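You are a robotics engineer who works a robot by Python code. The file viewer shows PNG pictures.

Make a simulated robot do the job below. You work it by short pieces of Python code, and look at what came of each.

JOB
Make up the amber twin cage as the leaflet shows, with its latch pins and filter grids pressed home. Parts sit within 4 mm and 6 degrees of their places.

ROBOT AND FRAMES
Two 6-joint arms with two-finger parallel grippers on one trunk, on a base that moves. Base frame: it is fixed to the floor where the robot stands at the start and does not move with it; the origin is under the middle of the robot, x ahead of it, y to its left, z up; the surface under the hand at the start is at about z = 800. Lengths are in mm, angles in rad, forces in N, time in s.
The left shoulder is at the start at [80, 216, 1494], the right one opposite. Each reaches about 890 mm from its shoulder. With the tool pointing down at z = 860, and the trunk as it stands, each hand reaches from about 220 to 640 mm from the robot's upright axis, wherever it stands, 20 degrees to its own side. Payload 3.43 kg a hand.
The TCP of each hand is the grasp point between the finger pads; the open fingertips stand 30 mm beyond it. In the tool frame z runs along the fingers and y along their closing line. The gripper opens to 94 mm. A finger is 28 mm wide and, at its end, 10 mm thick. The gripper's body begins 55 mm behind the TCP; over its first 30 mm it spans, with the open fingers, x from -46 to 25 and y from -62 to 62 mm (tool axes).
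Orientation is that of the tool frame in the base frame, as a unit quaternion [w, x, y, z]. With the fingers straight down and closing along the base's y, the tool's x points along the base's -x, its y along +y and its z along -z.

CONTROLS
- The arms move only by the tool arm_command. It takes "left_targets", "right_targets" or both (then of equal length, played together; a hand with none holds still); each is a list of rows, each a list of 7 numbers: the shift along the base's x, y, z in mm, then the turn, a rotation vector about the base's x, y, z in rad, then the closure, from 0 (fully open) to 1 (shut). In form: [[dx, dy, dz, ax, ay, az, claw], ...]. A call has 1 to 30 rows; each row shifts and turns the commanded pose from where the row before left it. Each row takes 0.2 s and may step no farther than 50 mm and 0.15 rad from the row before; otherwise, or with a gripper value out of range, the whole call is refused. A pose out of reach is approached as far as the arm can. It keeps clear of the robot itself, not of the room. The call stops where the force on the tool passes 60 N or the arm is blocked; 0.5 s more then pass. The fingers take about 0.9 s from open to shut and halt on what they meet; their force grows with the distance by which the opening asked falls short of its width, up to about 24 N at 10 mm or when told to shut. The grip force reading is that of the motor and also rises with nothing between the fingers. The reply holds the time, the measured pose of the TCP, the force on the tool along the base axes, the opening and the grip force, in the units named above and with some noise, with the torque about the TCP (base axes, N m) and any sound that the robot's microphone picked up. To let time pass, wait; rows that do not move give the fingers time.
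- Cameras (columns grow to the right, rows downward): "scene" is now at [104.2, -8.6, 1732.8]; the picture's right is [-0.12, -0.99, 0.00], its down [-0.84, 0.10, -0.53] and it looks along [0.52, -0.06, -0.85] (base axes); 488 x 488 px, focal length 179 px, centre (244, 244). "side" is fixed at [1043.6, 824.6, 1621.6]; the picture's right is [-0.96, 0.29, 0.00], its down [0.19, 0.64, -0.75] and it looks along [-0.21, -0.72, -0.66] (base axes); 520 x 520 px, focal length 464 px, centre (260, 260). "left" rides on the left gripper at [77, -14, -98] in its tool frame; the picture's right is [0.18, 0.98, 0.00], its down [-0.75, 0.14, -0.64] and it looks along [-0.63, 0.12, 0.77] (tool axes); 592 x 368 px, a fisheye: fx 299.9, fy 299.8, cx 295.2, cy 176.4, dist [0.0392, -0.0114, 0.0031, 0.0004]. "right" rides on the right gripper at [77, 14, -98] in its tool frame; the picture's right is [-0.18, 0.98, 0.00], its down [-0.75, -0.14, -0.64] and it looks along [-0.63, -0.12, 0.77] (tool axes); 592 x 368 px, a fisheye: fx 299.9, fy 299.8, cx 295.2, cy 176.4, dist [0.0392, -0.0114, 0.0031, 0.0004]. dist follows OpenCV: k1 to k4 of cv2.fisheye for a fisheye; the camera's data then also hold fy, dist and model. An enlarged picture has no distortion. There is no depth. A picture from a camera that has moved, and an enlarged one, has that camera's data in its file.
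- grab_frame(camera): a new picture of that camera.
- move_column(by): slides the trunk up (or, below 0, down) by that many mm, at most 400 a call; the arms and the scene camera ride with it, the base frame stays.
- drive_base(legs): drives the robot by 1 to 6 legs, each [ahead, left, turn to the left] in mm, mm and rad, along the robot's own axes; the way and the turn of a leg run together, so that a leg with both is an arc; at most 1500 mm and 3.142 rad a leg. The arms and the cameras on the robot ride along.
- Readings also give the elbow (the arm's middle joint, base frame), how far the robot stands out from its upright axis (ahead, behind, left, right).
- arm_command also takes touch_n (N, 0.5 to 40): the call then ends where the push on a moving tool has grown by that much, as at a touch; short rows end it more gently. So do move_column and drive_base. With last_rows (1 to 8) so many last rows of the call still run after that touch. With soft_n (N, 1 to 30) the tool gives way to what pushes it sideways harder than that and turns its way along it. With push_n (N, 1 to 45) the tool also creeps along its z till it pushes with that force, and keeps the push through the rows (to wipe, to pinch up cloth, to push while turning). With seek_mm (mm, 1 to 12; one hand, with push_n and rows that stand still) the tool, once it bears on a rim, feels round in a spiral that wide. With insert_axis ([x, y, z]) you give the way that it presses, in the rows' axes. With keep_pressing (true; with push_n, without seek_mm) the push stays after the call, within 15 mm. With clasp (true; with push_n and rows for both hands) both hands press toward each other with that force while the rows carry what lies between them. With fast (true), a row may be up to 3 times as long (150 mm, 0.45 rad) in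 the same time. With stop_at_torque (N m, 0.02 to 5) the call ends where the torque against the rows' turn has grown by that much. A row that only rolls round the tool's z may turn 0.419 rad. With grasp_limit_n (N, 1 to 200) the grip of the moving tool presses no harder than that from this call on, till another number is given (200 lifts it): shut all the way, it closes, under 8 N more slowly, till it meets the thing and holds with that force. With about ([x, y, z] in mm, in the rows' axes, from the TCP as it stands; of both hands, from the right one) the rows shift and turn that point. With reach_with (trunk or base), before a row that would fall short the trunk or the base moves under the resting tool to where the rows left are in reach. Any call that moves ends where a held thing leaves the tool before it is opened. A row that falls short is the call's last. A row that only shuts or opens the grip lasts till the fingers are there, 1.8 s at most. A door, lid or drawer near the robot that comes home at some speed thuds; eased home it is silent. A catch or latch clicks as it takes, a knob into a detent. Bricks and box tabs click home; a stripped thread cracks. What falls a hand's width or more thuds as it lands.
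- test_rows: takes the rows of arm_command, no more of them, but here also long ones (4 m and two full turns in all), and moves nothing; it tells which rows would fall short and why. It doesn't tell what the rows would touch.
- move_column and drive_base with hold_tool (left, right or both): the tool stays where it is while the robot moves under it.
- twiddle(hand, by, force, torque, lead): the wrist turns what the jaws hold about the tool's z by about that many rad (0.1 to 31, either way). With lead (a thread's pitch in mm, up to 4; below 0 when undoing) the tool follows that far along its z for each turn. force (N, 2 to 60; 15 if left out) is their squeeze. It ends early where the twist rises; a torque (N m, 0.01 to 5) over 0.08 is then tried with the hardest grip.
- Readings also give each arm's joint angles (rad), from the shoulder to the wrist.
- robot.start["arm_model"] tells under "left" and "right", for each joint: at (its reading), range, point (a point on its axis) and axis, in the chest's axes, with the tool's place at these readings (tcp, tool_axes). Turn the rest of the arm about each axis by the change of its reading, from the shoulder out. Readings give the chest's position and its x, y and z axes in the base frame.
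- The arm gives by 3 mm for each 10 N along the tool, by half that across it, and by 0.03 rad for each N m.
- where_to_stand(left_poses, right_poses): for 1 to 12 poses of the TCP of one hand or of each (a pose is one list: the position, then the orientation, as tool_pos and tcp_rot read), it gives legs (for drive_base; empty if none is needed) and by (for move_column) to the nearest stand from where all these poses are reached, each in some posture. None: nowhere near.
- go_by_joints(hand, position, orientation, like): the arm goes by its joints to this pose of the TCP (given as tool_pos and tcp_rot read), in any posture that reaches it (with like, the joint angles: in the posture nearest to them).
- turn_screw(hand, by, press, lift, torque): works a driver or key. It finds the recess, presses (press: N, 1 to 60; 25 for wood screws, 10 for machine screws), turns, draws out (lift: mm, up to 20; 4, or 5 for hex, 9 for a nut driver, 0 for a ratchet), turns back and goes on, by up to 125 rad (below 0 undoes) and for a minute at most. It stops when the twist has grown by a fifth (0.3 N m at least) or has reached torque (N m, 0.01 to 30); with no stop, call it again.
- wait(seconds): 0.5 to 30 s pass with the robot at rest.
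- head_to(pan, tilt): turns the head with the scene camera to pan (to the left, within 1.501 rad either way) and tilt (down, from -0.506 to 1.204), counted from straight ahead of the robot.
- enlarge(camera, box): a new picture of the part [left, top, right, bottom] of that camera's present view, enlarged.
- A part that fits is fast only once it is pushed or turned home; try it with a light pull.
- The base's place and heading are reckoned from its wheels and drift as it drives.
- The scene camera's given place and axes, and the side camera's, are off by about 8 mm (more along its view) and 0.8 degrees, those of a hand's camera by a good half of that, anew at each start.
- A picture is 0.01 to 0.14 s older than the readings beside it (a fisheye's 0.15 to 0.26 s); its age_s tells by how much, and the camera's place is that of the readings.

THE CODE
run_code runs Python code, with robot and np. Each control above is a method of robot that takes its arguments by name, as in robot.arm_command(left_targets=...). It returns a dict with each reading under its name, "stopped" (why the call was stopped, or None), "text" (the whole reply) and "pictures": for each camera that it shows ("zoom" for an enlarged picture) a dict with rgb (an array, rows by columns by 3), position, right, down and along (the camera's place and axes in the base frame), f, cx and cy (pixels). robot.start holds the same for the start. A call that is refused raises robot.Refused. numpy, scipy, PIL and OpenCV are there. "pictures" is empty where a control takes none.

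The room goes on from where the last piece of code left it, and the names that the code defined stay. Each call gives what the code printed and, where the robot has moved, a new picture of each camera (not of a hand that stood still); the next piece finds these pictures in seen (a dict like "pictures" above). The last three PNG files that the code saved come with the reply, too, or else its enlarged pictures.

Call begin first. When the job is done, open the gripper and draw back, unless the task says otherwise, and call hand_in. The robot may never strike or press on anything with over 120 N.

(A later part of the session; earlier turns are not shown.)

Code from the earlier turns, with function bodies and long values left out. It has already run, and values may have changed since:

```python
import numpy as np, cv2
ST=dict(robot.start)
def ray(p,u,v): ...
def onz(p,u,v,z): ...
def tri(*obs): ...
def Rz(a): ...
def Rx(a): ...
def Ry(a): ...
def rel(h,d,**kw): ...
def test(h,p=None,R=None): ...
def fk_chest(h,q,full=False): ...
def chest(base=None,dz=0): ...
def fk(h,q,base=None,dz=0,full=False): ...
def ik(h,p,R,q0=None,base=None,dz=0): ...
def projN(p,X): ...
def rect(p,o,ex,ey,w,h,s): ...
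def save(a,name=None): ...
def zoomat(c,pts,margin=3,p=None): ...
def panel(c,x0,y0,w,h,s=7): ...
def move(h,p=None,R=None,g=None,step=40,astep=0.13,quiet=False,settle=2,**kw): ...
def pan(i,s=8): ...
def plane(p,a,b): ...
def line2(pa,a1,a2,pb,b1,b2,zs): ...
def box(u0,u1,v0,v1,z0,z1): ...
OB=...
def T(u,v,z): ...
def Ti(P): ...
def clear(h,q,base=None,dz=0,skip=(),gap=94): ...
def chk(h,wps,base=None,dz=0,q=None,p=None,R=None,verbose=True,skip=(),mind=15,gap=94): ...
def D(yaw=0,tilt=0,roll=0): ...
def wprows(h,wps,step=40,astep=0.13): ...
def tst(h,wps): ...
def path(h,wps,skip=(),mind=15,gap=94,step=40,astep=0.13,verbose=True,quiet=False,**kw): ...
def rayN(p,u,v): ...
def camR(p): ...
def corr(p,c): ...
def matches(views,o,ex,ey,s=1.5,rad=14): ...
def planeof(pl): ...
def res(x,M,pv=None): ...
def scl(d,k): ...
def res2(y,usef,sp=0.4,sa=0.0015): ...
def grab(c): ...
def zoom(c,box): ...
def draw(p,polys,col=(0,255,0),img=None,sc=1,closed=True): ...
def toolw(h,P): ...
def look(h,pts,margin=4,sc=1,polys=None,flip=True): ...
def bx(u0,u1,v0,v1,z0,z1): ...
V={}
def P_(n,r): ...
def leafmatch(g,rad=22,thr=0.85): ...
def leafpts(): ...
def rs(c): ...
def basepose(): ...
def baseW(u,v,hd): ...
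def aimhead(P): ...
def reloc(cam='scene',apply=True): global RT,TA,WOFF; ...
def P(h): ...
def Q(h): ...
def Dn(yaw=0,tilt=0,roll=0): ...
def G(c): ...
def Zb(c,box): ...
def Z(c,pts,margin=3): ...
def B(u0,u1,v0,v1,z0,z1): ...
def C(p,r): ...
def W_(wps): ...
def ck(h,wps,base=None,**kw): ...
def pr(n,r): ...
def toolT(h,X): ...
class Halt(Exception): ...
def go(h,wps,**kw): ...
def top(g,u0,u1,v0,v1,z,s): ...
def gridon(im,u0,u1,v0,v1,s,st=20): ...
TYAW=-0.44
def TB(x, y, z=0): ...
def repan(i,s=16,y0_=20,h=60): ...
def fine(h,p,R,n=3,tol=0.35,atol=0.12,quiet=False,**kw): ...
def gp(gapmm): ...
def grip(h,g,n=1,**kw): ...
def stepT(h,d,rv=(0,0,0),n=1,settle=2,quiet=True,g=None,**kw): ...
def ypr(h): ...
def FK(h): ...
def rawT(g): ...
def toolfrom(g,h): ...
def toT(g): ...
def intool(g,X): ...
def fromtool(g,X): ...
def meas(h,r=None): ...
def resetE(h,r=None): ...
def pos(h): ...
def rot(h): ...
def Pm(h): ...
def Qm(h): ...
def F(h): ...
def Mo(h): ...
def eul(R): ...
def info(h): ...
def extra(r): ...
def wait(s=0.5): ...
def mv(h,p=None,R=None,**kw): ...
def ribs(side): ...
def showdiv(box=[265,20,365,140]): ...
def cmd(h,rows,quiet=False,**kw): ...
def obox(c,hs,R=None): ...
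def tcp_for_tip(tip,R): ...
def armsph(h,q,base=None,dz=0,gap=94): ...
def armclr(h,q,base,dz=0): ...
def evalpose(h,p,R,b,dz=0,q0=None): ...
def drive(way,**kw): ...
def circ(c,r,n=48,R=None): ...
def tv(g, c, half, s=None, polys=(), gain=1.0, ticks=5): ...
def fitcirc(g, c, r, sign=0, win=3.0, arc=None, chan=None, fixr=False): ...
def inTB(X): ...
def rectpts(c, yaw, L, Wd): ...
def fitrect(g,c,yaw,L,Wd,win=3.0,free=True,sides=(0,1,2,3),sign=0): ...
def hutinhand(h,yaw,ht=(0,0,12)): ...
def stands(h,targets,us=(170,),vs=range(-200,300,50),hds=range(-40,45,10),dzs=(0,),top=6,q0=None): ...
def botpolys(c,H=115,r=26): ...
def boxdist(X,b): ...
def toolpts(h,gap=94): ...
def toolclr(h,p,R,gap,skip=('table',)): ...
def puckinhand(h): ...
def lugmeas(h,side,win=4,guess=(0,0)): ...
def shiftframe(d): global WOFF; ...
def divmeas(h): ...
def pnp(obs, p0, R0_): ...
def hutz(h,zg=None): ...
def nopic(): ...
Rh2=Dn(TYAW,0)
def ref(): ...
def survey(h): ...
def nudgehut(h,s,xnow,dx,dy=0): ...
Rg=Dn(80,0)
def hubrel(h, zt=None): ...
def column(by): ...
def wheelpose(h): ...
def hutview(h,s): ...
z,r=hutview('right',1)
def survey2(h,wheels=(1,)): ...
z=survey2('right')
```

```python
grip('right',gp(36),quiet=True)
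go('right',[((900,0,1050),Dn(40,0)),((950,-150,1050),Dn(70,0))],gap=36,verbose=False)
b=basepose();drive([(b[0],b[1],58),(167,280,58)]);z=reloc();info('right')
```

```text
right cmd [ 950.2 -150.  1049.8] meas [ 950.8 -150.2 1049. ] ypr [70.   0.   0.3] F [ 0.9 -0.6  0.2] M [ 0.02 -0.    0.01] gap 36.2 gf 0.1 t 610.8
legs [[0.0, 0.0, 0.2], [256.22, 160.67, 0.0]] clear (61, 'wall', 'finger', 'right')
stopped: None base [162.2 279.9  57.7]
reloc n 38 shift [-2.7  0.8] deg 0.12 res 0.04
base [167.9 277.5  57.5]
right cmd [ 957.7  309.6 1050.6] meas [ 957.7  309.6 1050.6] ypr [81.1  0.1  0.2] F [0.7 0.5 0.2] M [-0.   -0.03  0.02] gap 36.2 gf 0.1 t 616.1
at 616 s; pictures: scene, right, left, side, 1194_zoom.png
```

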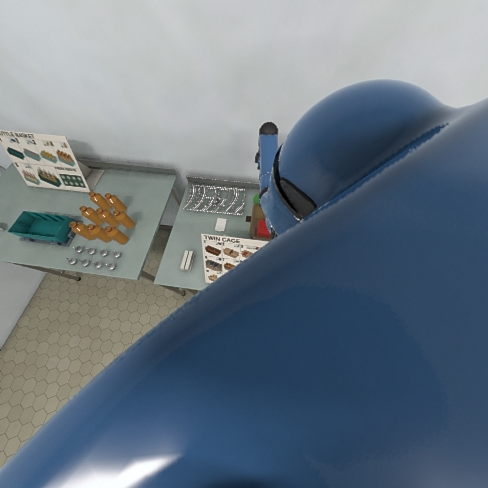

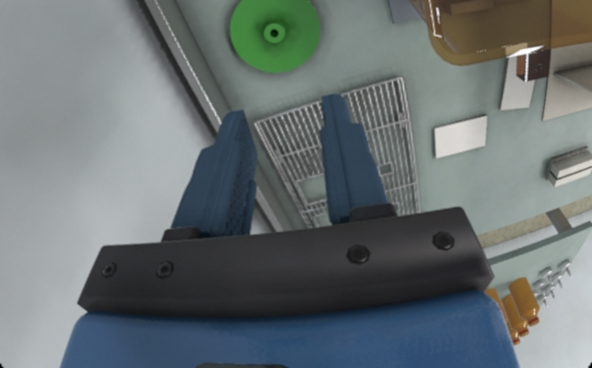

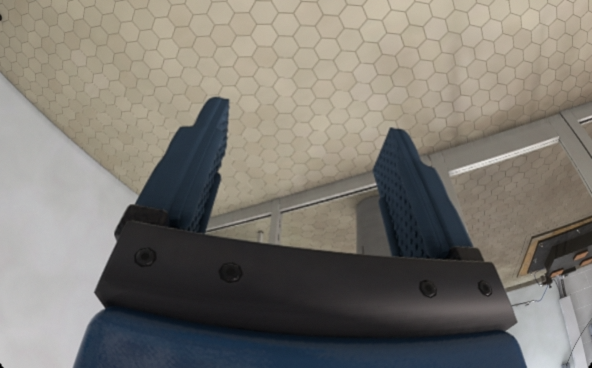

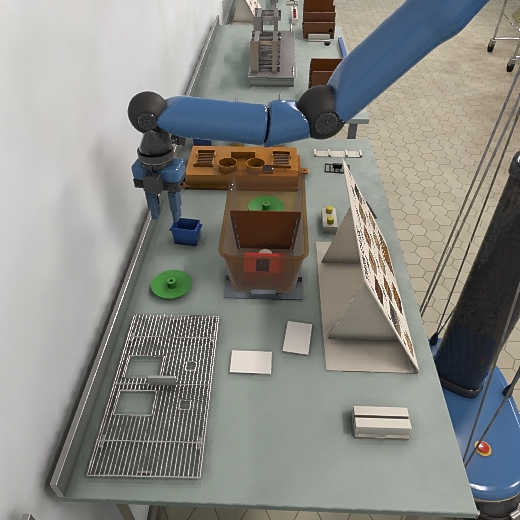

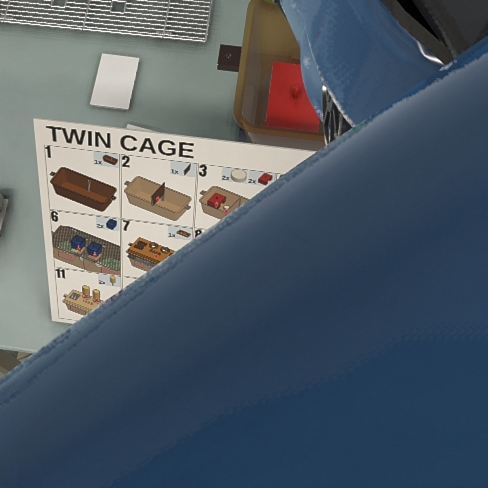

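```python
g=G('right');hub=onz(g,274,33,823.7);print(hub)
go('right',[((hub[0],hub[1],1045),Rg)],gap=36)
print(clear('right',ST['right_joint angles'],None,-140,gap=36));column(-140)
grip('right',gp(32),quiet=True)
if not(ck('right',[((hub[0],hub[1],838),Rg)],gap=32,skip=('table',)) and tst('right',W_([((hub[0],hub[1],837),Rg)]))): raise Halt()
mv('right',(hub[0],hub[1],868),Rg,step=15,quiet=True);wait();d,z,c,c2=hubrel('right')
mv('right',P('right')+[d[0],d[1],-12],Rg,step=4,quiet=True)
r=stepT('right',(0,0,839.5-P('right')[2]),n=6,touch_n=2.0,quiet=False)
wait();d,z,c,c2=hubrel('right')
grip('right',gp(25),quiet=True);grip('right',1.0,2);wait(1.0);z,c,c2=wheelpose('right')
for dz in(8,25,25):
    r=stepT('right',(0,0,dz),n=4)
    if r['stopped']: raise Halt()
    wait();wheelpose('right')
nopic()
```

```text
[975.422 299.096 823.7  ]
[ 975.  299. 1045.] err 0.0 mar 0.34 [ 0.9   0.73  0.    0.93  0.   -1.66 -1.28] clr (47, 'wall', 'body')
right cmd [ 975.8  298.1 1044.5] meas [ 976.1  297.  1044.1] ypr [80.1 -0.2 -0.1] F [-0.4  0.4  0.5] M [-0.   -0.03 -0.01] gap 36.2 gf 0.1 t 617.2
(44, 'leaf', 'upper')
chest z 1362.4 [-694.0, 146.0]
[975. 299. 838.] err 0.0 mar 0.46 [ 0.89  0.78  0.    0.64 -0.   -1.41 -1.28] clr (42, 'lip', 'finger')
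 bore [  1.9   2.  -44.8] r 4.56 q 1.00 rim [  1.9   1.9 -55. ] r 49.7 q 0.93 gap 32.5
right cmd [977.1 300.7 839.2] meas [977.  301.  838.3] ypr [80.1 -0.1  0.3] F [ 0.3  0.7 -0.3] M [ 0.01  0.03 -0.01] gap 32.5 gf 0.1 t 626.0
 bore [ -1.   -1.1 -14.2] r 4.54 q 1.00 rim [ -0.9  -1.  -24.4] r 49.3 q 0.90 gap 32.5
right cmd [977.1 300.7 839.2] meas [977.  300.5 839. ] ypr [80.   0.   0.3] F [-0.8 -0.1  1.6] M [-0.01  0.01  0.02] gap 20.5 gf 24.4 t 628.3
 rim [ -0.   -0.4 -26.7] q 0.93 bore [  0.   -0.3 -16.5] q 1.00 hub [  0.1  -0.4 -16.5] gap 20.5
 rim [ -0.1  -0.4 -26.7] q 0.99 bore [ -0.   -0.3 -16.5] q 1.00 hub [ -0.1  -0.3 -16.5] gap 20.5
 rim [  0.1  -0.2 -26.9] q 0.99 bore [  0.1  -0.2 -16.7] q 1.00 hub [  0.1  -0.3 -16.7] gap 20.5
 rim [ -0.   -0.1 -26.7] q 0.91 bore [ -0.   -0.2 -16.5] q 1.00 hub [ -0.   -0.3 -16.5] gap 20.5
at 635 s; pictures: scene, right, left, side, v061.png
```

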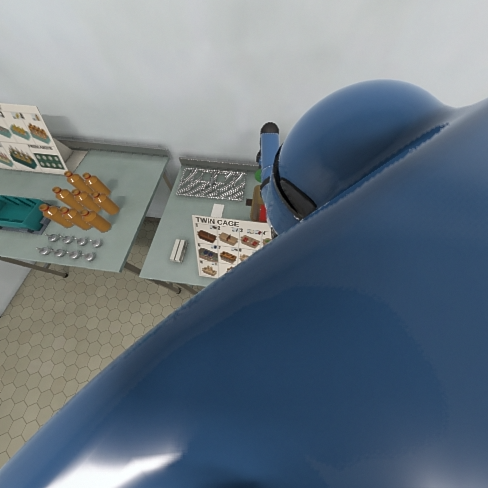

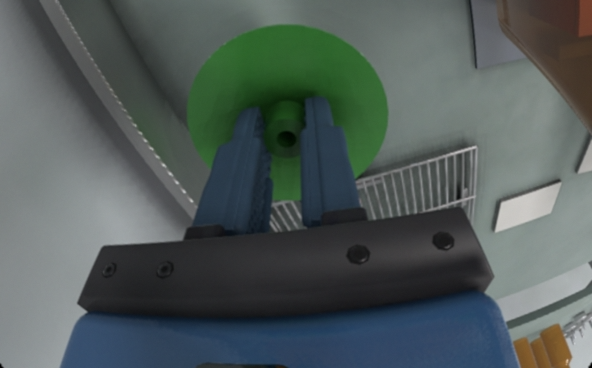

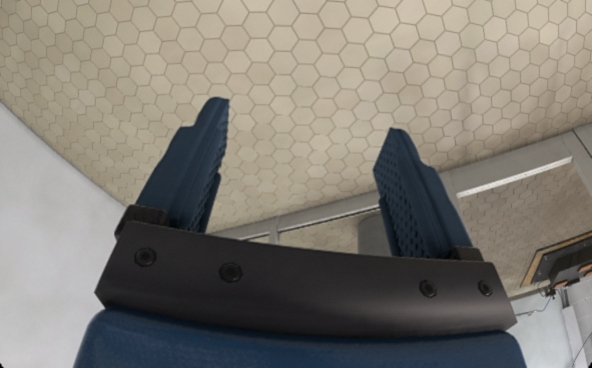

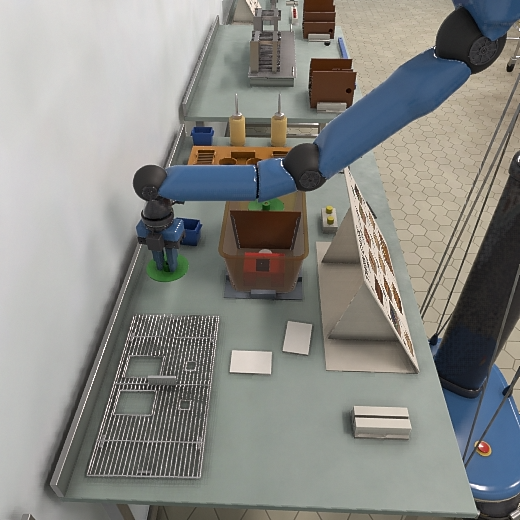

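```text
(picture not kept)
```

```python
stepT('right',(0,0,-54),n=6);wait();wheelpose('right')
for by in(6,10,20):
    column(by);wait();wheelpose('right')
nopic()
```

```text
rim [ -0.   -0.3 -26.7] q 0.93 bore [ -0.   -0.3 -16.5] q 1.00 hub [ -0.   -0.3 -16.5] gap 20.5
chest z 1366.2 [-700.0, 140.0]
 rim [ -0.   -0.3 -26.7] q 0.94 bore [ -0.   -0.3 -16.5] q 1.00 hub [  0.   -0.4 -16.5] gap 20.5
chest z 1377.8 [-710.0, 130.0]
 rim [ -0.1  -0.3 -26.8] q 0.84 bore [ -0.   -0.3 -16.6] q 1.00 hub [  0.1  -0.3 -16.6] gap 20.5
chest z 1397.3 [-730.0, 110.0]
 rim [ -0.   -0.2 -26.9] q 0.96 bore [  0.   -0.2 -16.7] q 1.00 hub [  0.   -0.2 -16.7] gap 20.5
at 641 s; pictures: scene, right, left, side, v062.png
```

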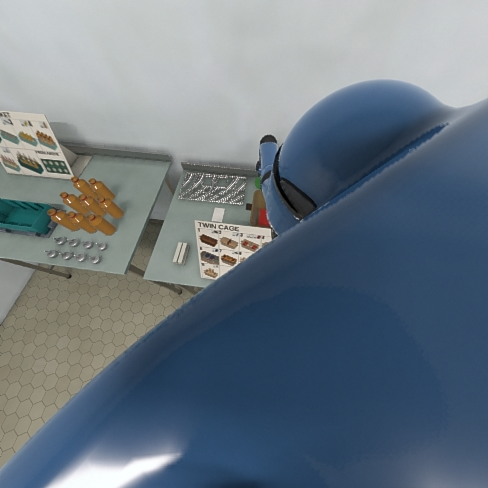

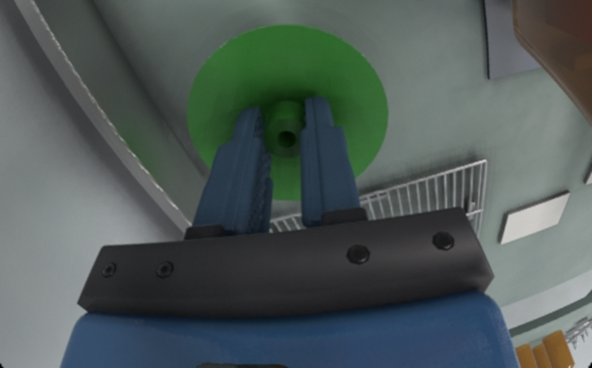

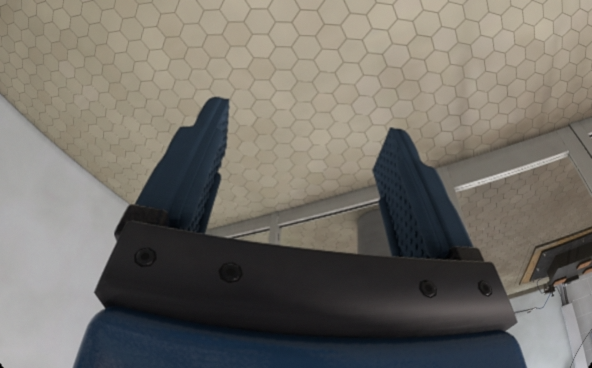

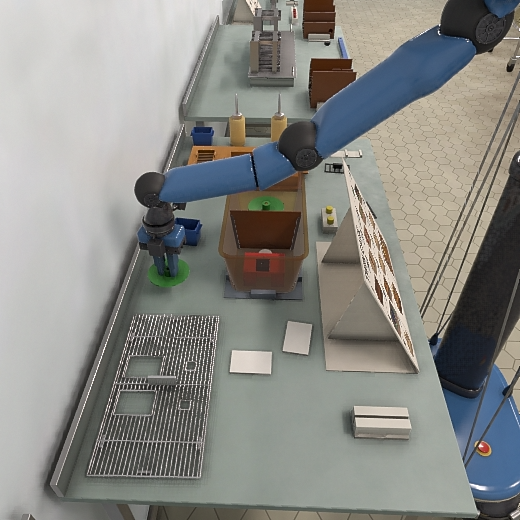

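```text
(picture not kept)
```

```python
for by in(35,35,35):
    column(by);wait();wheelpose('right')
mv('right',(950,300,1000),Rg,step=12,quiet=True)
b=basepose();drive([(167,10,b[2])]);z=reloc();wheelpose('right');info('right')
ck('right',[((880,150,1010),Dn(45,0)),((749,266,1005),Rh2),((749,266,893),Rh2)],gap=36);nopic()
```

```text
chest z 1433.2 [-765.0, 75.0]
 rim [ -0.1  -0.2 -26.8] q 0.83 bore [  0.   -0.2 -16.6] q 1.00 hub [  0.   -0.2 -16.6] gap 20.5
chest z 1468.2 [-800.0, 40.0]
 rim [ -0.1  -0.2 -26.7] q 0.83 bore [ -0.   -0.3 -16.5] q 1.00 hub [ -0.   -0.3 -16.5] gap 20.5
chest z 1503.7 [-835.0, 5.0]
 rim [  1.2   1.2 -38.5] q 0.69 bore [  1.3   1.  -28.3] q 0.90 hub [  1.6   0.8 -28.3] gap 20.5
legs [[-226.09, -142.92, 0.0]] clear (55, 'rimB', 'finger', 'right')
stopped: None base [174.   31.3  57.6]
reloc n 120 shift [ 1.7 -0.8] deg -0.04 res 0.04
base [172.5  31.5  57.7]
 rim [  0.4  -0.5 -26.8] q 0.90 bore [  0.2  -0.3 -16.6] q 1.00 hub [  0.1  -0.3 -16.6] gap 20.5
right cmd [ 955.6   48.3 1001.2] meas [ 955.6   48.3 1001.2] ypr [79.8  0.4 -0.4] F [ 0.7  0.7 -0.4] M [-0.02  0.03  0.02] gap 20.5 gf 23.7 t 651.0
[ 880.  150. 1010.] err 0.0 mar 0.26 [ 0.67  0.46  0.    1.29  0.   -1.75 -0.45] clr (41, 'rimB', 'finger')
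[ 749.  266. 1005.] err 0.0 mar 0.18 [ 0.33  0.29  0.    1.54 -0.   -1.83  0.69] clr (38, 'tubB', 'finger')
[749. 266. 893.] err 0.0 mar 0.27 [ 0.33  0.3   0.    1.17 -0.   -1.47  0.69] clr (4, 'hutLin', 'finger')
at 651 s; pictures: scene, right, left, side, v063.png
```

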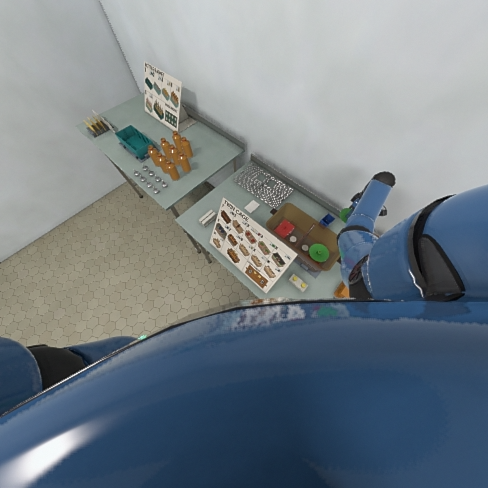

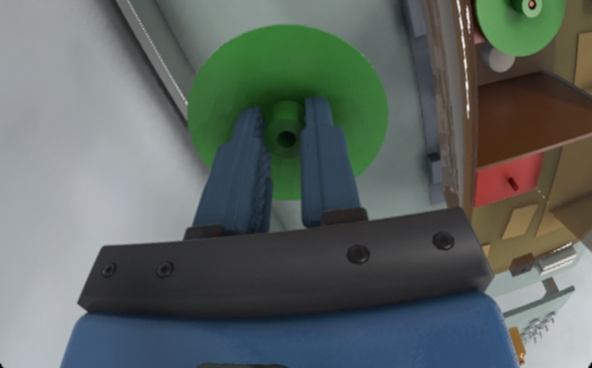

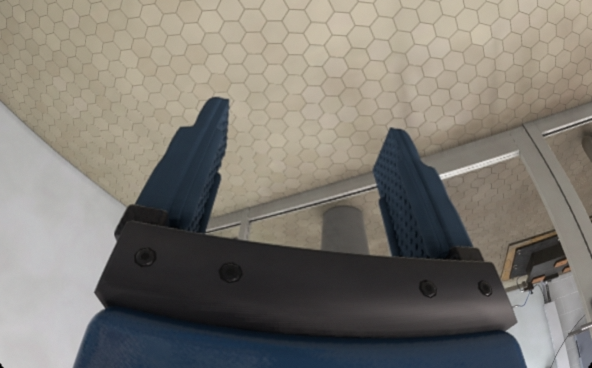

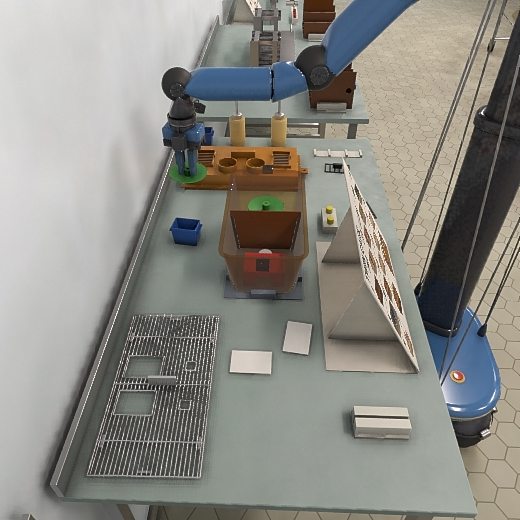

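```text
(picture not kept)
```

```python
go('right',[((880,150,1010),Dn(45,0)),((748.6,266.5,1005),Rh2)],gap=21,step=18,astep=0.07,verbose=False)
mv('right',(748.6,266.5,945),Rh2,step=12,quiet=True);wait();z,c,c2=wheelpose('right');bo=(c-z['tool'][0])
if abs(bo[2]+16.6)>2: raise Halt()
z,r=hutview('right',-1);e=(r[0]-z['tool'][0])[:2]-[0.6,0]-bo[:2];im=draw(z,[rectpts(*r[:4])])
stepT('right',(e[0]*0.8,e[1]*0.8,925-P('right')[2]),n=4)
for i in range(3):
    wait();z,r=hutview('right',-1);e=(r[0]-z['tool'][0])[:2]-[0.6,0]-bo[:2]
    if np.abs(e).max()<0.7: break
    stepT('right',(e[0]*0.6,e[1]*0.6,0))
save(np.hstack([im,draw(z,[rectpts(*r[:4])])]))
```

```text
right cmd [ 748.6  265.7 1006.4] meas [ 748.6  265.  1007.7] ypr [-0.4 -0.1 -0.2] F [ 0.6 -0.  -1. ] M [-0.02 -0.05 -0.04] gap 20.5 gf 24.0 t 655.7
 rim [ -0.6  -0.3 -26.5] q 0.93 bore [ -0.4  -0.2 -16.3] q 0.99 hub [ -0.4  -0.1 -16.3] gap 20.5
 hut - tcp [  1.9  -0.1 -86.9] q 0.42 inTB [-109.6    0.2  -82. ]
 hut - tcp [  0.1   0.4 -68.2] q 0.40 inTB [-111.3    0.   -82. ]
at 660 s; pictures: scene, right, side, v064.png
```

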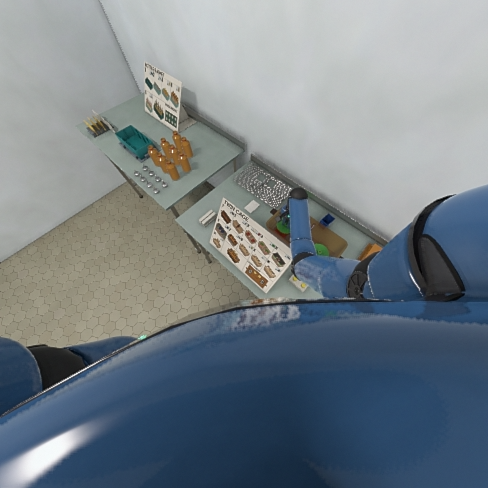

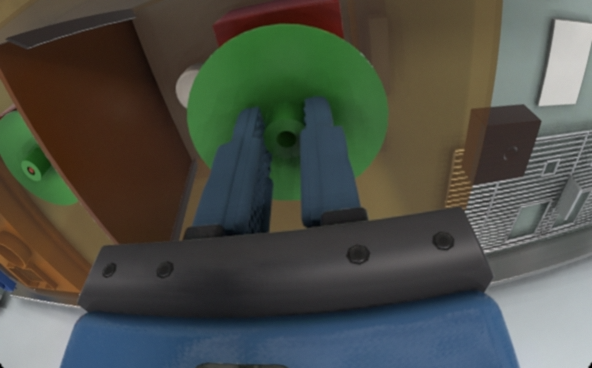

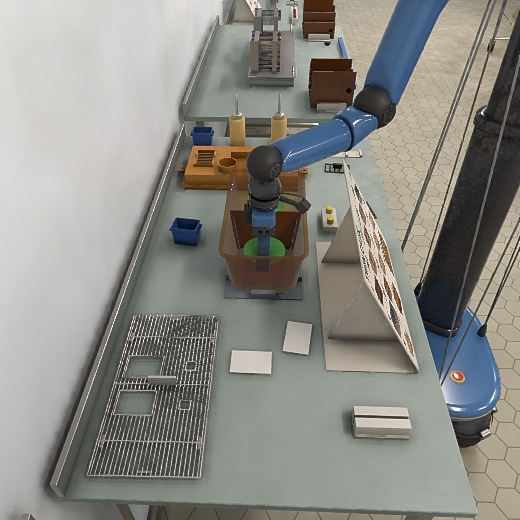

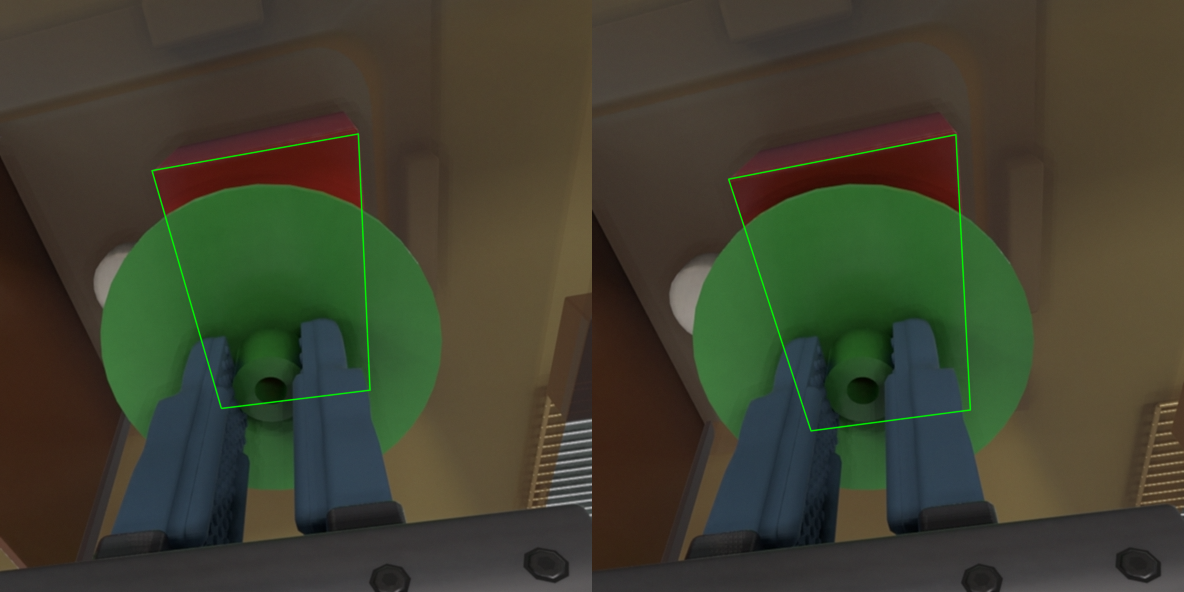

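```python
r=stepT('right',(0,0,-32),n=16,touch_n=2.0,quiet=False)
if P('right')[2]>900: raise Halt()
grip('right',gp(34),quiet=True);stepT('right',(0,0,40),n=4);stepT('right',(0,0,65),n=3);grip('right',0.0,quiet=True)
OB['wheelL']=('c',TB(-110,0,0),50,857,871);OB['hubL']=('c',TB(-110,0,0),11,857,880)
go('right',[((790,140,1040),Dn(0,0))],verbose=False,mind=10);wait();z=survey2('right',(1,-1))
```

```text
STOPPED: touch row 16/18
right cmd [749.4 266.  896.3] meas [748.2 265.8 896.3] ypr [-0.5  0.1 -0.2] F [-0.1 -0.4  0.4] M [-0.01  0.03 -0.02] gap 20.5 gf 23.5 t 663.6
right cmd [ 789.5  139.9 1039.9] meas [ 788.2  139.6 1039.5] ypr [0.1 0.1 0.3] F [-0.6  0.6  0.9] M [ 0.01 -0.01 -0.02] gap 94.0 gf 0.1 t 670.5
lug 1 offset [-0.18  0.96] r 3.45 q 0.99
lug -1 offset [-0.24  0.16] r 3.43 q 1.00
[('wheel', array([-110. ,   -0.5]), np.float64(50.2), 0.9), ('puck', array([-40.3,  -1.3])), ('wheel', array([108.4,   1.1]), np.float64(50.2), 0.9), ('puck', array([39.6,  0.2]))]
at 671 s; pictures: scene, right, side, v065.png
```

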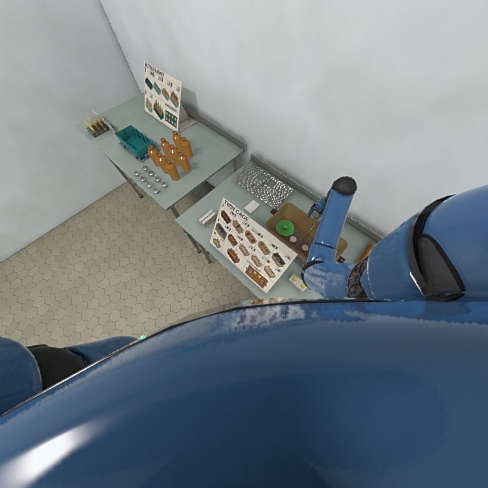

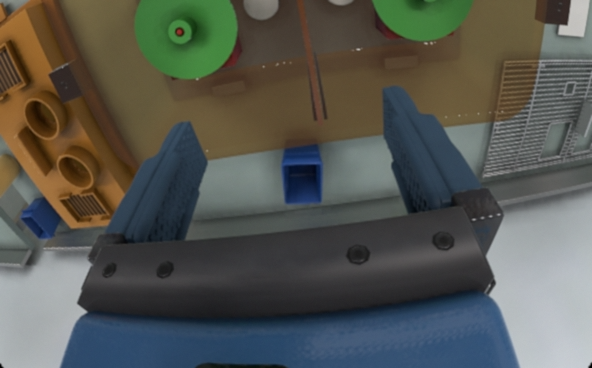

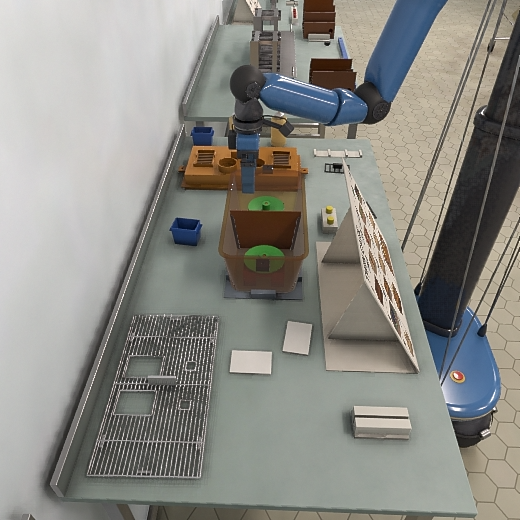

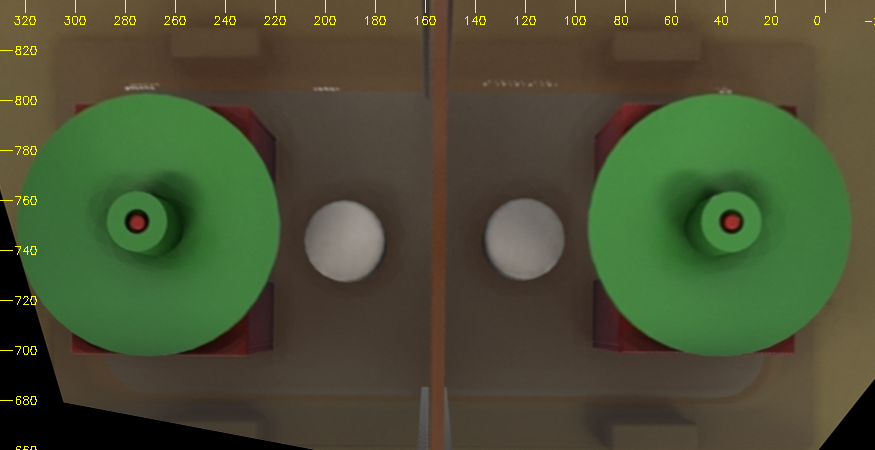

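```python
grip('right',gp(40),quiet=True)
go('right',[((900,60,1050),Dn(40,0)),((940,40,1055),Dn(80,0))],gap=40,verbose=False)
z=Z('scene',B(330,520,700,1000,0,800));V['leg']=z
save(draw(z,[[(377,811,0),(377,700,0)],[(377,811,0),(480,811,0)]],sc=1.3))
```

```text
right cmd [ 940.    39.5 1054.8] meas [ 940.    37.9 1054. ] ypr [80.2  0.1  0.2] F [-0.5 -0.6  0.5] M [0.   0.02 0.01] gap 40.1 gf 0.0 t 674.8
at 675 s; pictures: scene, right, side, v066.png
```

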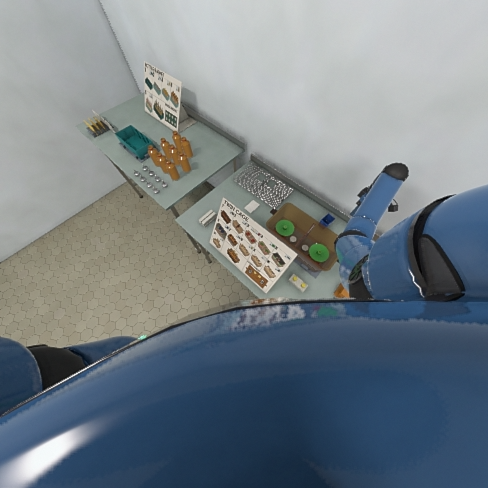

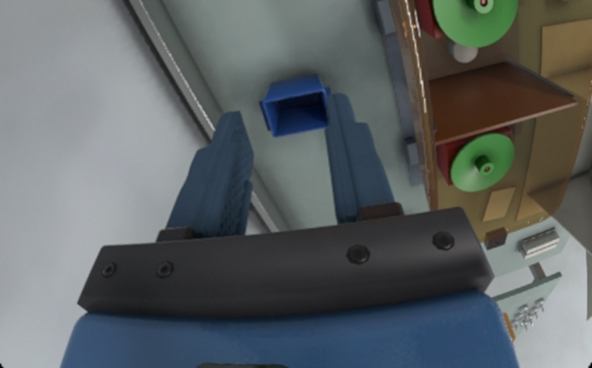

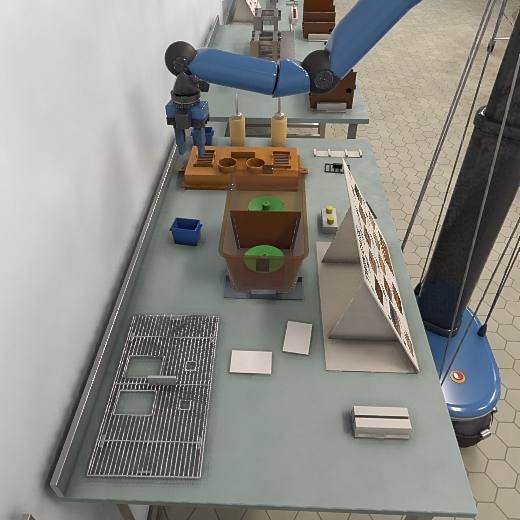

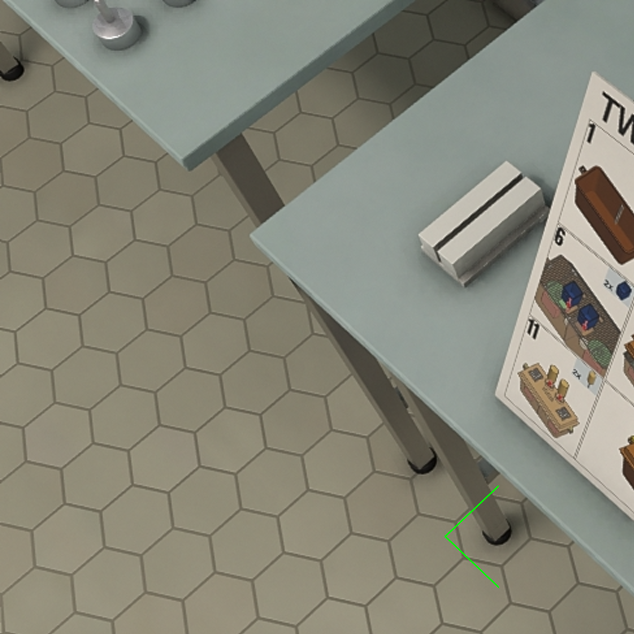

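```python
print(onz(z,497/1.3,532/1.3,10))
b=basepose();drive([(166,415,b[2])]);z=reloc()
grip('right',0.0,quiet=True)
go('right',[((930,470,1050),Dn(90,0))],verbose=False);wait();V['w1']=Z('right',B(840,1055,380,780,800,840));V['w1h']=Z('right',B(895,985,555,615,800,845))
go('right',[((900,570,1030),Dn(0,0))],verbose=False);wait();V['w2']=Z('right',B(840,1055,380,780,800,840));V['w2h']=Z('right',B(895,985,555,615,800,845))
save(np.hstack([V['w1h']['rgb'],V['w2h']['rgb']]));save(np.hstack([V['w1']['rgb'],V['w2']['rgb']]))
```

```text
[430.155 757.314  10.   ]
legs [[320.55, 210.65, 0.0]] clear (78, 'wall', 'finger', 'right')
stopped: None base [163.2 414.7  57.4]
reloc: few points 0
right cmd [ 929.7  470.  1049.7] meas [ 929.4  470.  1049.4] ypr [90.1 -0.3  0.1] F [ 0.1  1.1 -0.6] M [ 0.01 -0.03  0.  ] gap 93.7 gf 0.0 t 683.2
right cmd [ 900.4  569.8 1029.9] meas [ 901.2  569.4 1029.7] ypr [-0.2 -0.1 -0.1] F [-0.3  0.4  0.5] M [0.01 0.03 0.02] gap 93.7 gf 0.0 t 686.8
at 687 s; pictures: scene, right, left, side, v067.png, v068.png
```

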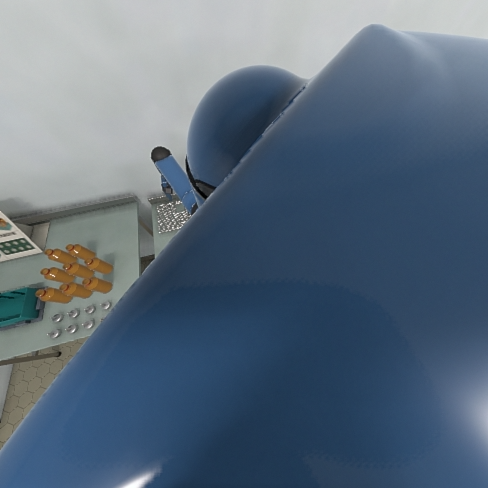

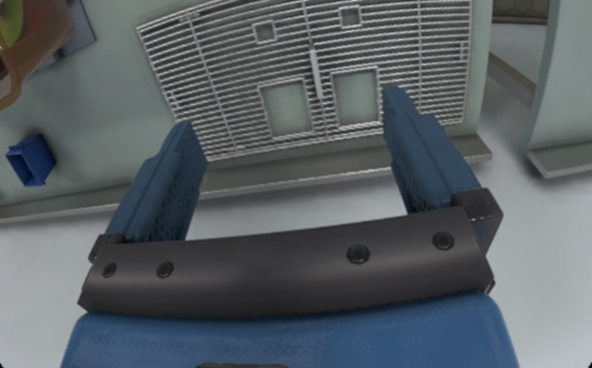

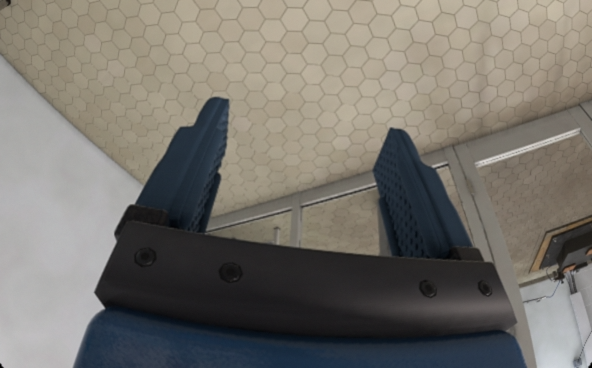

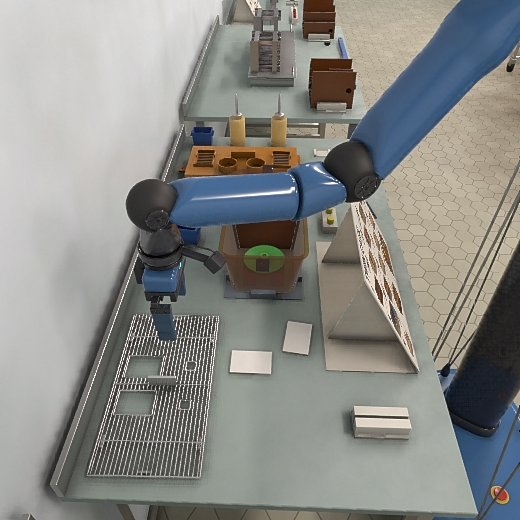

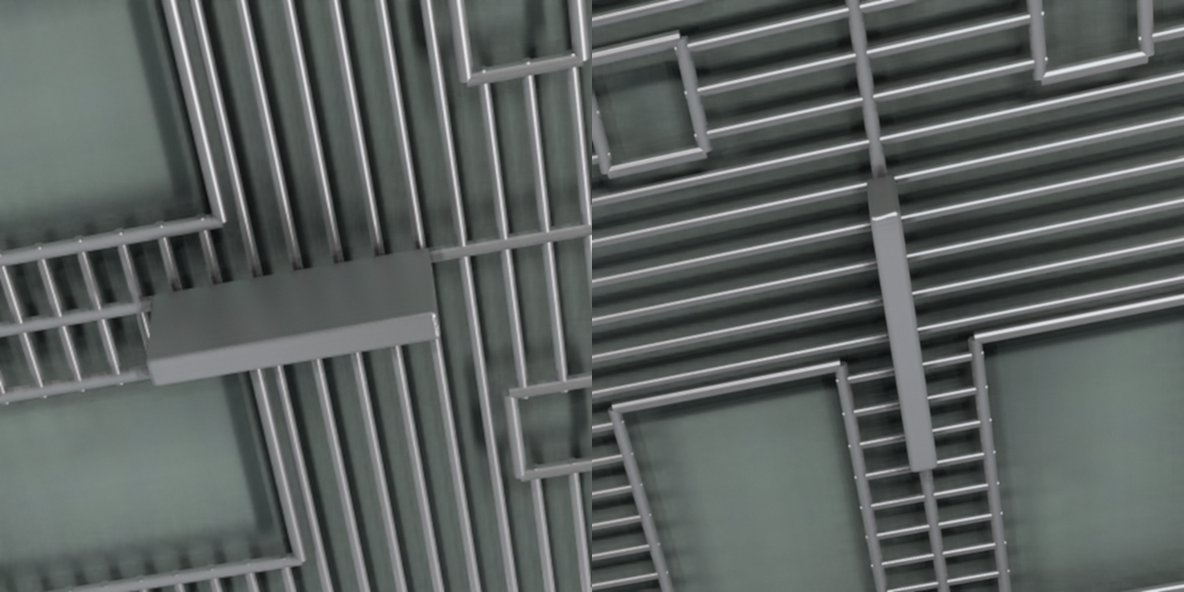

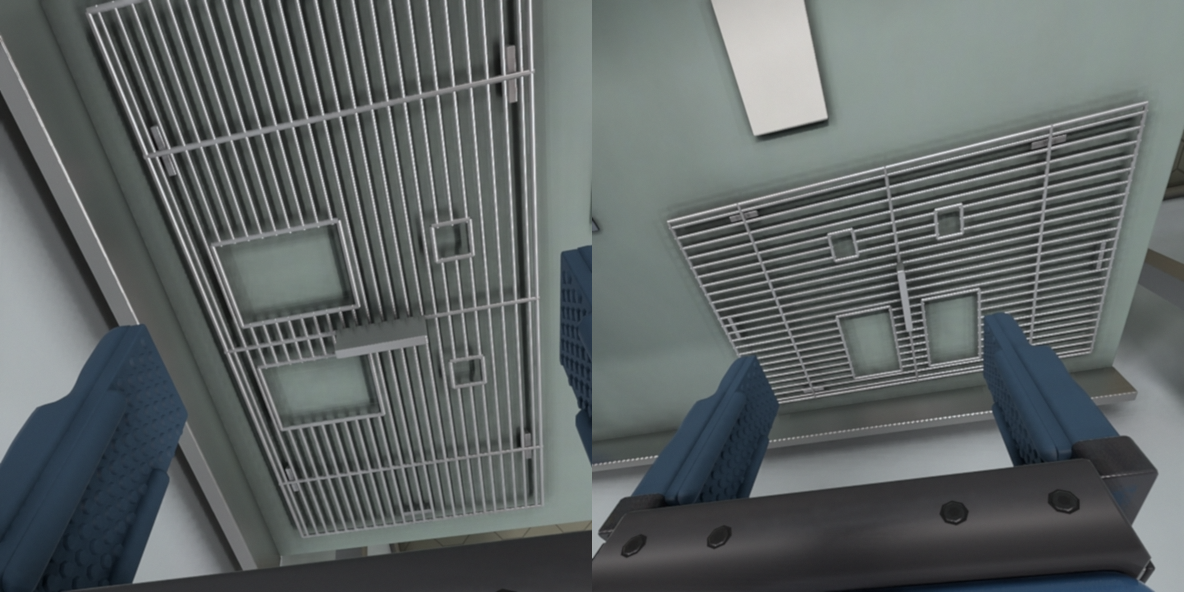

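```python
a,b=V['w1h'],V['w2h']
hs=[pr('handle',tri((a,*p),(b,*q))) for p,q in[((433,313),(280,217)),((437,336),(307,213)),((147,361),(320,471)),((153,384),(343,467))]]
pr('bighole',tri((a,224,220),(b,249,365)));w=pr('smallhole',tri((a,468,84),(b,116,154)))
a,b=V['w1'],V['w2']
pr('far+',tri((a,303,537),(b,499,352)));pr('near+',tri((a,544,503),(b,556,102)))
a_=(830,1065,370,790)
save(np.vstack([gridon(top(g,*a_,w[2],3),*a_,3) for g in(a,b)]))
```

```text
handle [915.8 584.4 834.7] [0.1, 0.1]
handle [915.9 589.6 834.5] [0.4, 0.4]
handle [970.  584.7 834.9] [0.2, 0.2]
handle [969.9 589.8 835. ] [0.2, 0.2]
bighole [953.4 572.  809.7] [0.6, 0.6]
smallhole [904.1 552.7 810.8] [0.6, 0.6]
far+ [1040.8  770.9  810.3] [0.3, 0.3]
near+ [845.  769.9 807.7] [1.4, 1.4]
at 687 s; pictures: v069.png
```

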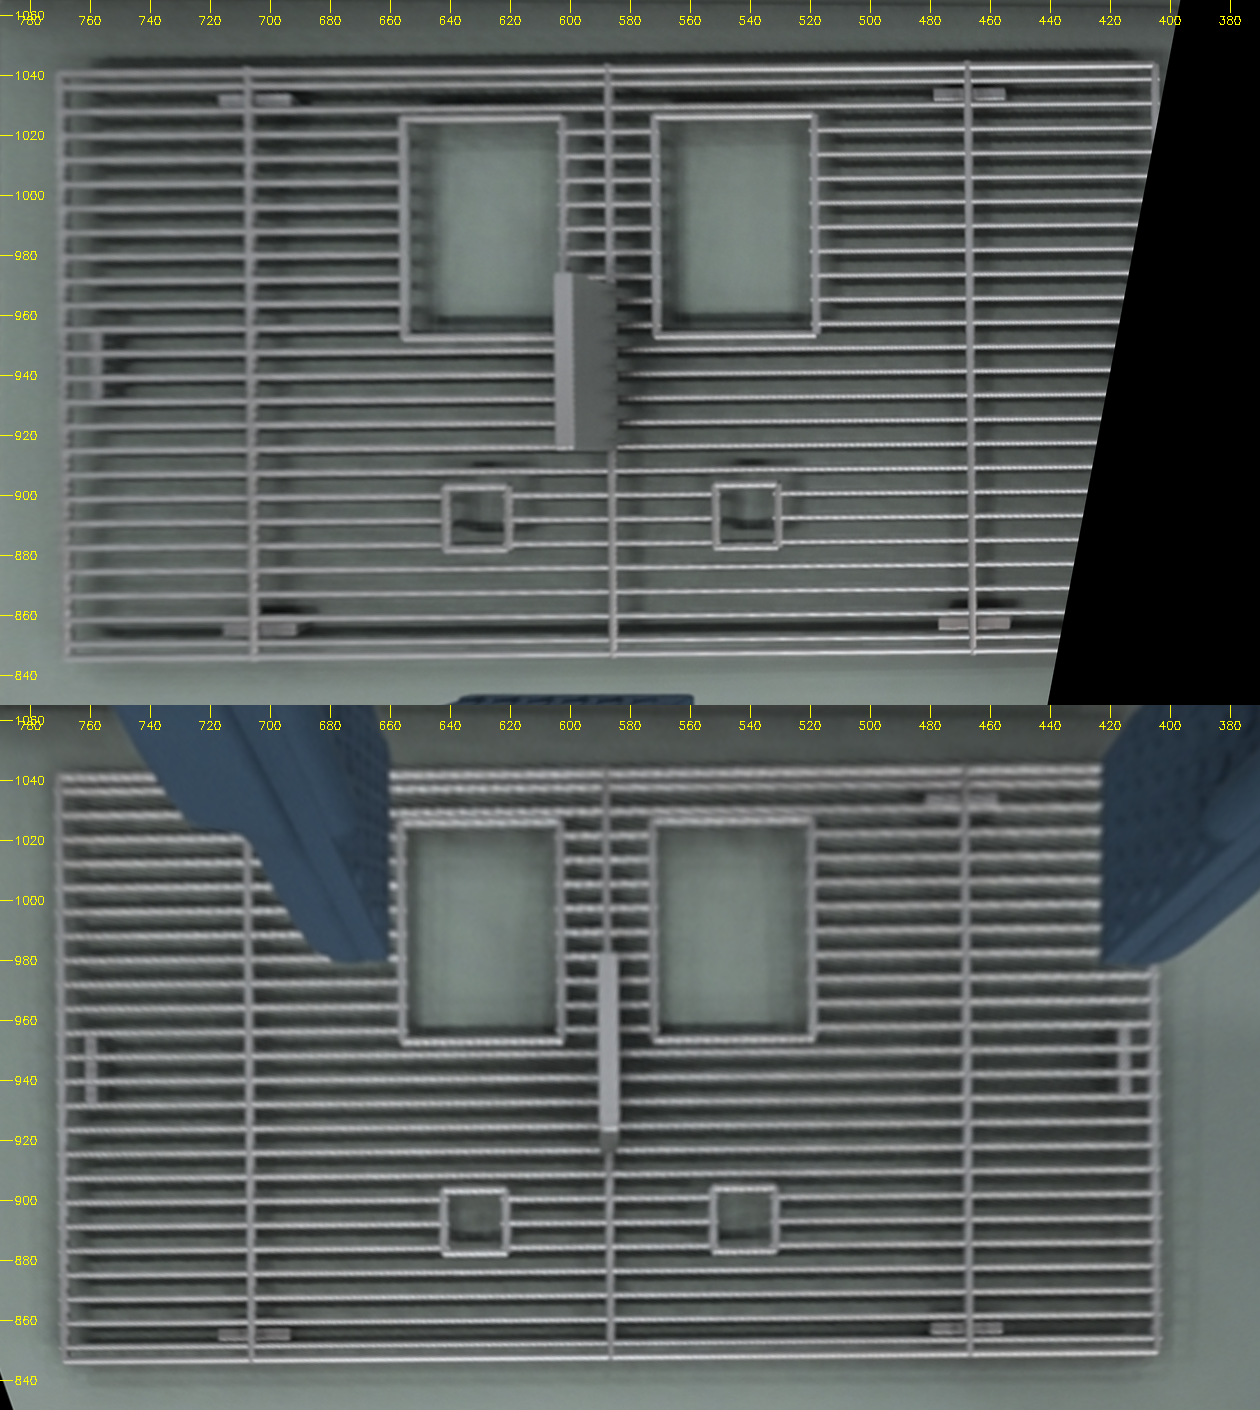

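```python
z=V['p1h'];pt_,Rt_=toolfrom(z,'left')
for uv in[(180,337),(425,378),(183,240),(410,281)]:
    o,d=ray(z,*uv);o=(o-pt_)@Rt_;d=d@Rt_;print([(o+d*(x-o[0])/d[0]).round(1) for x in(11,13)])
gc=np.array([943.6,587.0]);gyaw=0.4
for yw in(0,180):
    q,e,m,c=evalpose('right',(gc[0],gc[1],843),Dn(yw,0),basepose(),-140,np.array([0.6,0.7,0,0.6,0,-1.3,0.4 if yw==0 else -2.7]));print(yw,q,e,m,c)
for p in[(850,600,870),(830,590,980),(850,500,980)]:
    for dz in(-140,-70,0): print(p,dz,evalpose('right',p,Dn(90,0),basepose(),dz,np.array([0.6,0.7,0,0.6,0,-1.3,-1]))[1:])
```

```text
[array([ 11. , -16.4,   6.9]), array([ 13. , -16.4,   3.7])]
[array([11. , 17.6,  6.5]), array([13. , 16.5,  3.4])]
[array([ 11. , -17.9,  34.9]), array([ 13. , -17.9,  30.9])]
[array([11. , 19.1, 34.2]), array([13. , 18. , 30.2])]
0 [ 0.622  0.846  0.     0.51  -0.    -1.357  0.379] 7.138020916641736e-13 0.4754529336202882 72.73853970085085
180 [ 0.622  0.846  0.     0.511 -0.    -1.357 -2.762] 3.1405234162161667e-13 0.23973804736526105 72.70647331798975
(850, 600, 870) -140 (1.402740471966062e-13, 0.2704427452991194, -55.182226176551865)
(850, 600, 870) -70 (3.990992560740741e-13, 0.5002273406633417, 10.170398323822205)
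(850, 600, 870) 0 (1.4852440473238555e-13, 0.543987100509415, 87.74965350445079)
(830, 590, 980) -140 (20.48951498126473, 4.440892098500626e-16, -54.63725538118815)
(830, 590, 980) -70 (1.6257709320512458e-12, 0.11320289061791655, 2.4409845799694736)
(830, 590, 980) 0 (2.5741366895176367e-13, 0.3214829732994815, 60.42789740935445)
(850, 500, 980) -140 (26.69102752738233, 4.440892098500626e-16, -55.04934298841804)
(850, 500, 980) -70 (9.989975025858313e-12, 0.09016890361864016, -4.529467656294486)
(850, 500, 980) 0 (2.778102973891436e-13, 0.29775139714352195, 54.36716333800448)
at 687 s; pictures: none, as the robot has not moved
```

```python
Rw=Dn(gyaw,0)
grip('right',gp(26),quiet=True)
go('right',[((gc[0],gc[1],1030),Rw)],gap=26,verbose=False,quiet=True)
print(clear('right',ST['right_joint angles'],None,-145,gap=26));column(-145)
if not(ck('right',[((gc[0],gc[1],842),Rw)],gap=26,skip=('table',)) and tst('right',W_([((gc[0],gc[1],841),Rw)]))): raise Halt()
mv('right',(gc[0],gc[1],875),Rw,step=10,quiet=True);wait()
def GRm(c,yaw):
    # wire grid model; local x = toward the big holes, y = along
    R=Rz(np.radians(yaw));L=lambda pts:np.array(c)+np.array(pts,float)@R.T
    out=[L([(97.5,182.5,0),(-97.5,182.5,0),(-97.5,-182.5,0),(97.5,-182.5,0)]),L([(27.2,2.7,24.3),(-27.2,2.7,24.3),(-27.2,-2.7,24.3),(27.2,-2.7,24.3)])]
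    for s in(-1,1):
        out+=[L([(8.5,15*s,0),(81.5,15*s,0),(81.5,69*s,0),(8.5,69*s,0)]),L([(-41,34.5*s,0),(-62,34.5*s,0),(-62,55.5*s,0),(-41,55.5*s,0)])]
    return out
z=Zb('right',[100,0,480,230]);hc_=np.array([gc[0],gc[1],834.8]);r=fitrect(z,hc_,gyaw,54.4,5.4,win=2.5,free=False);print(r,(r[0]-z['tool'][0]).round(1))
save(draw(z,GRm(r[0]-[0,0,24.3],gyaw),sc=1.6))
```

```text
(48, 'leaf', 'upper')
chest z 1356.8 [-690.0, 150.0]
[944. 587. 842.] err 0.0 mar 0.47 [ 0.62  0.86  0.    0.5  -0.   -1.36  0.37] clr (55, 'leaf', 'upper')
(array([944.622, 586.912, 834.8  ]), np.float64(0.9821921025002126), np.float64(54.4), np.float64(5.4), 0.8524590163934426) [  1.   -1.2 -37.8]
at 694 s; pictures: scene, right, left, side, v070.png
```

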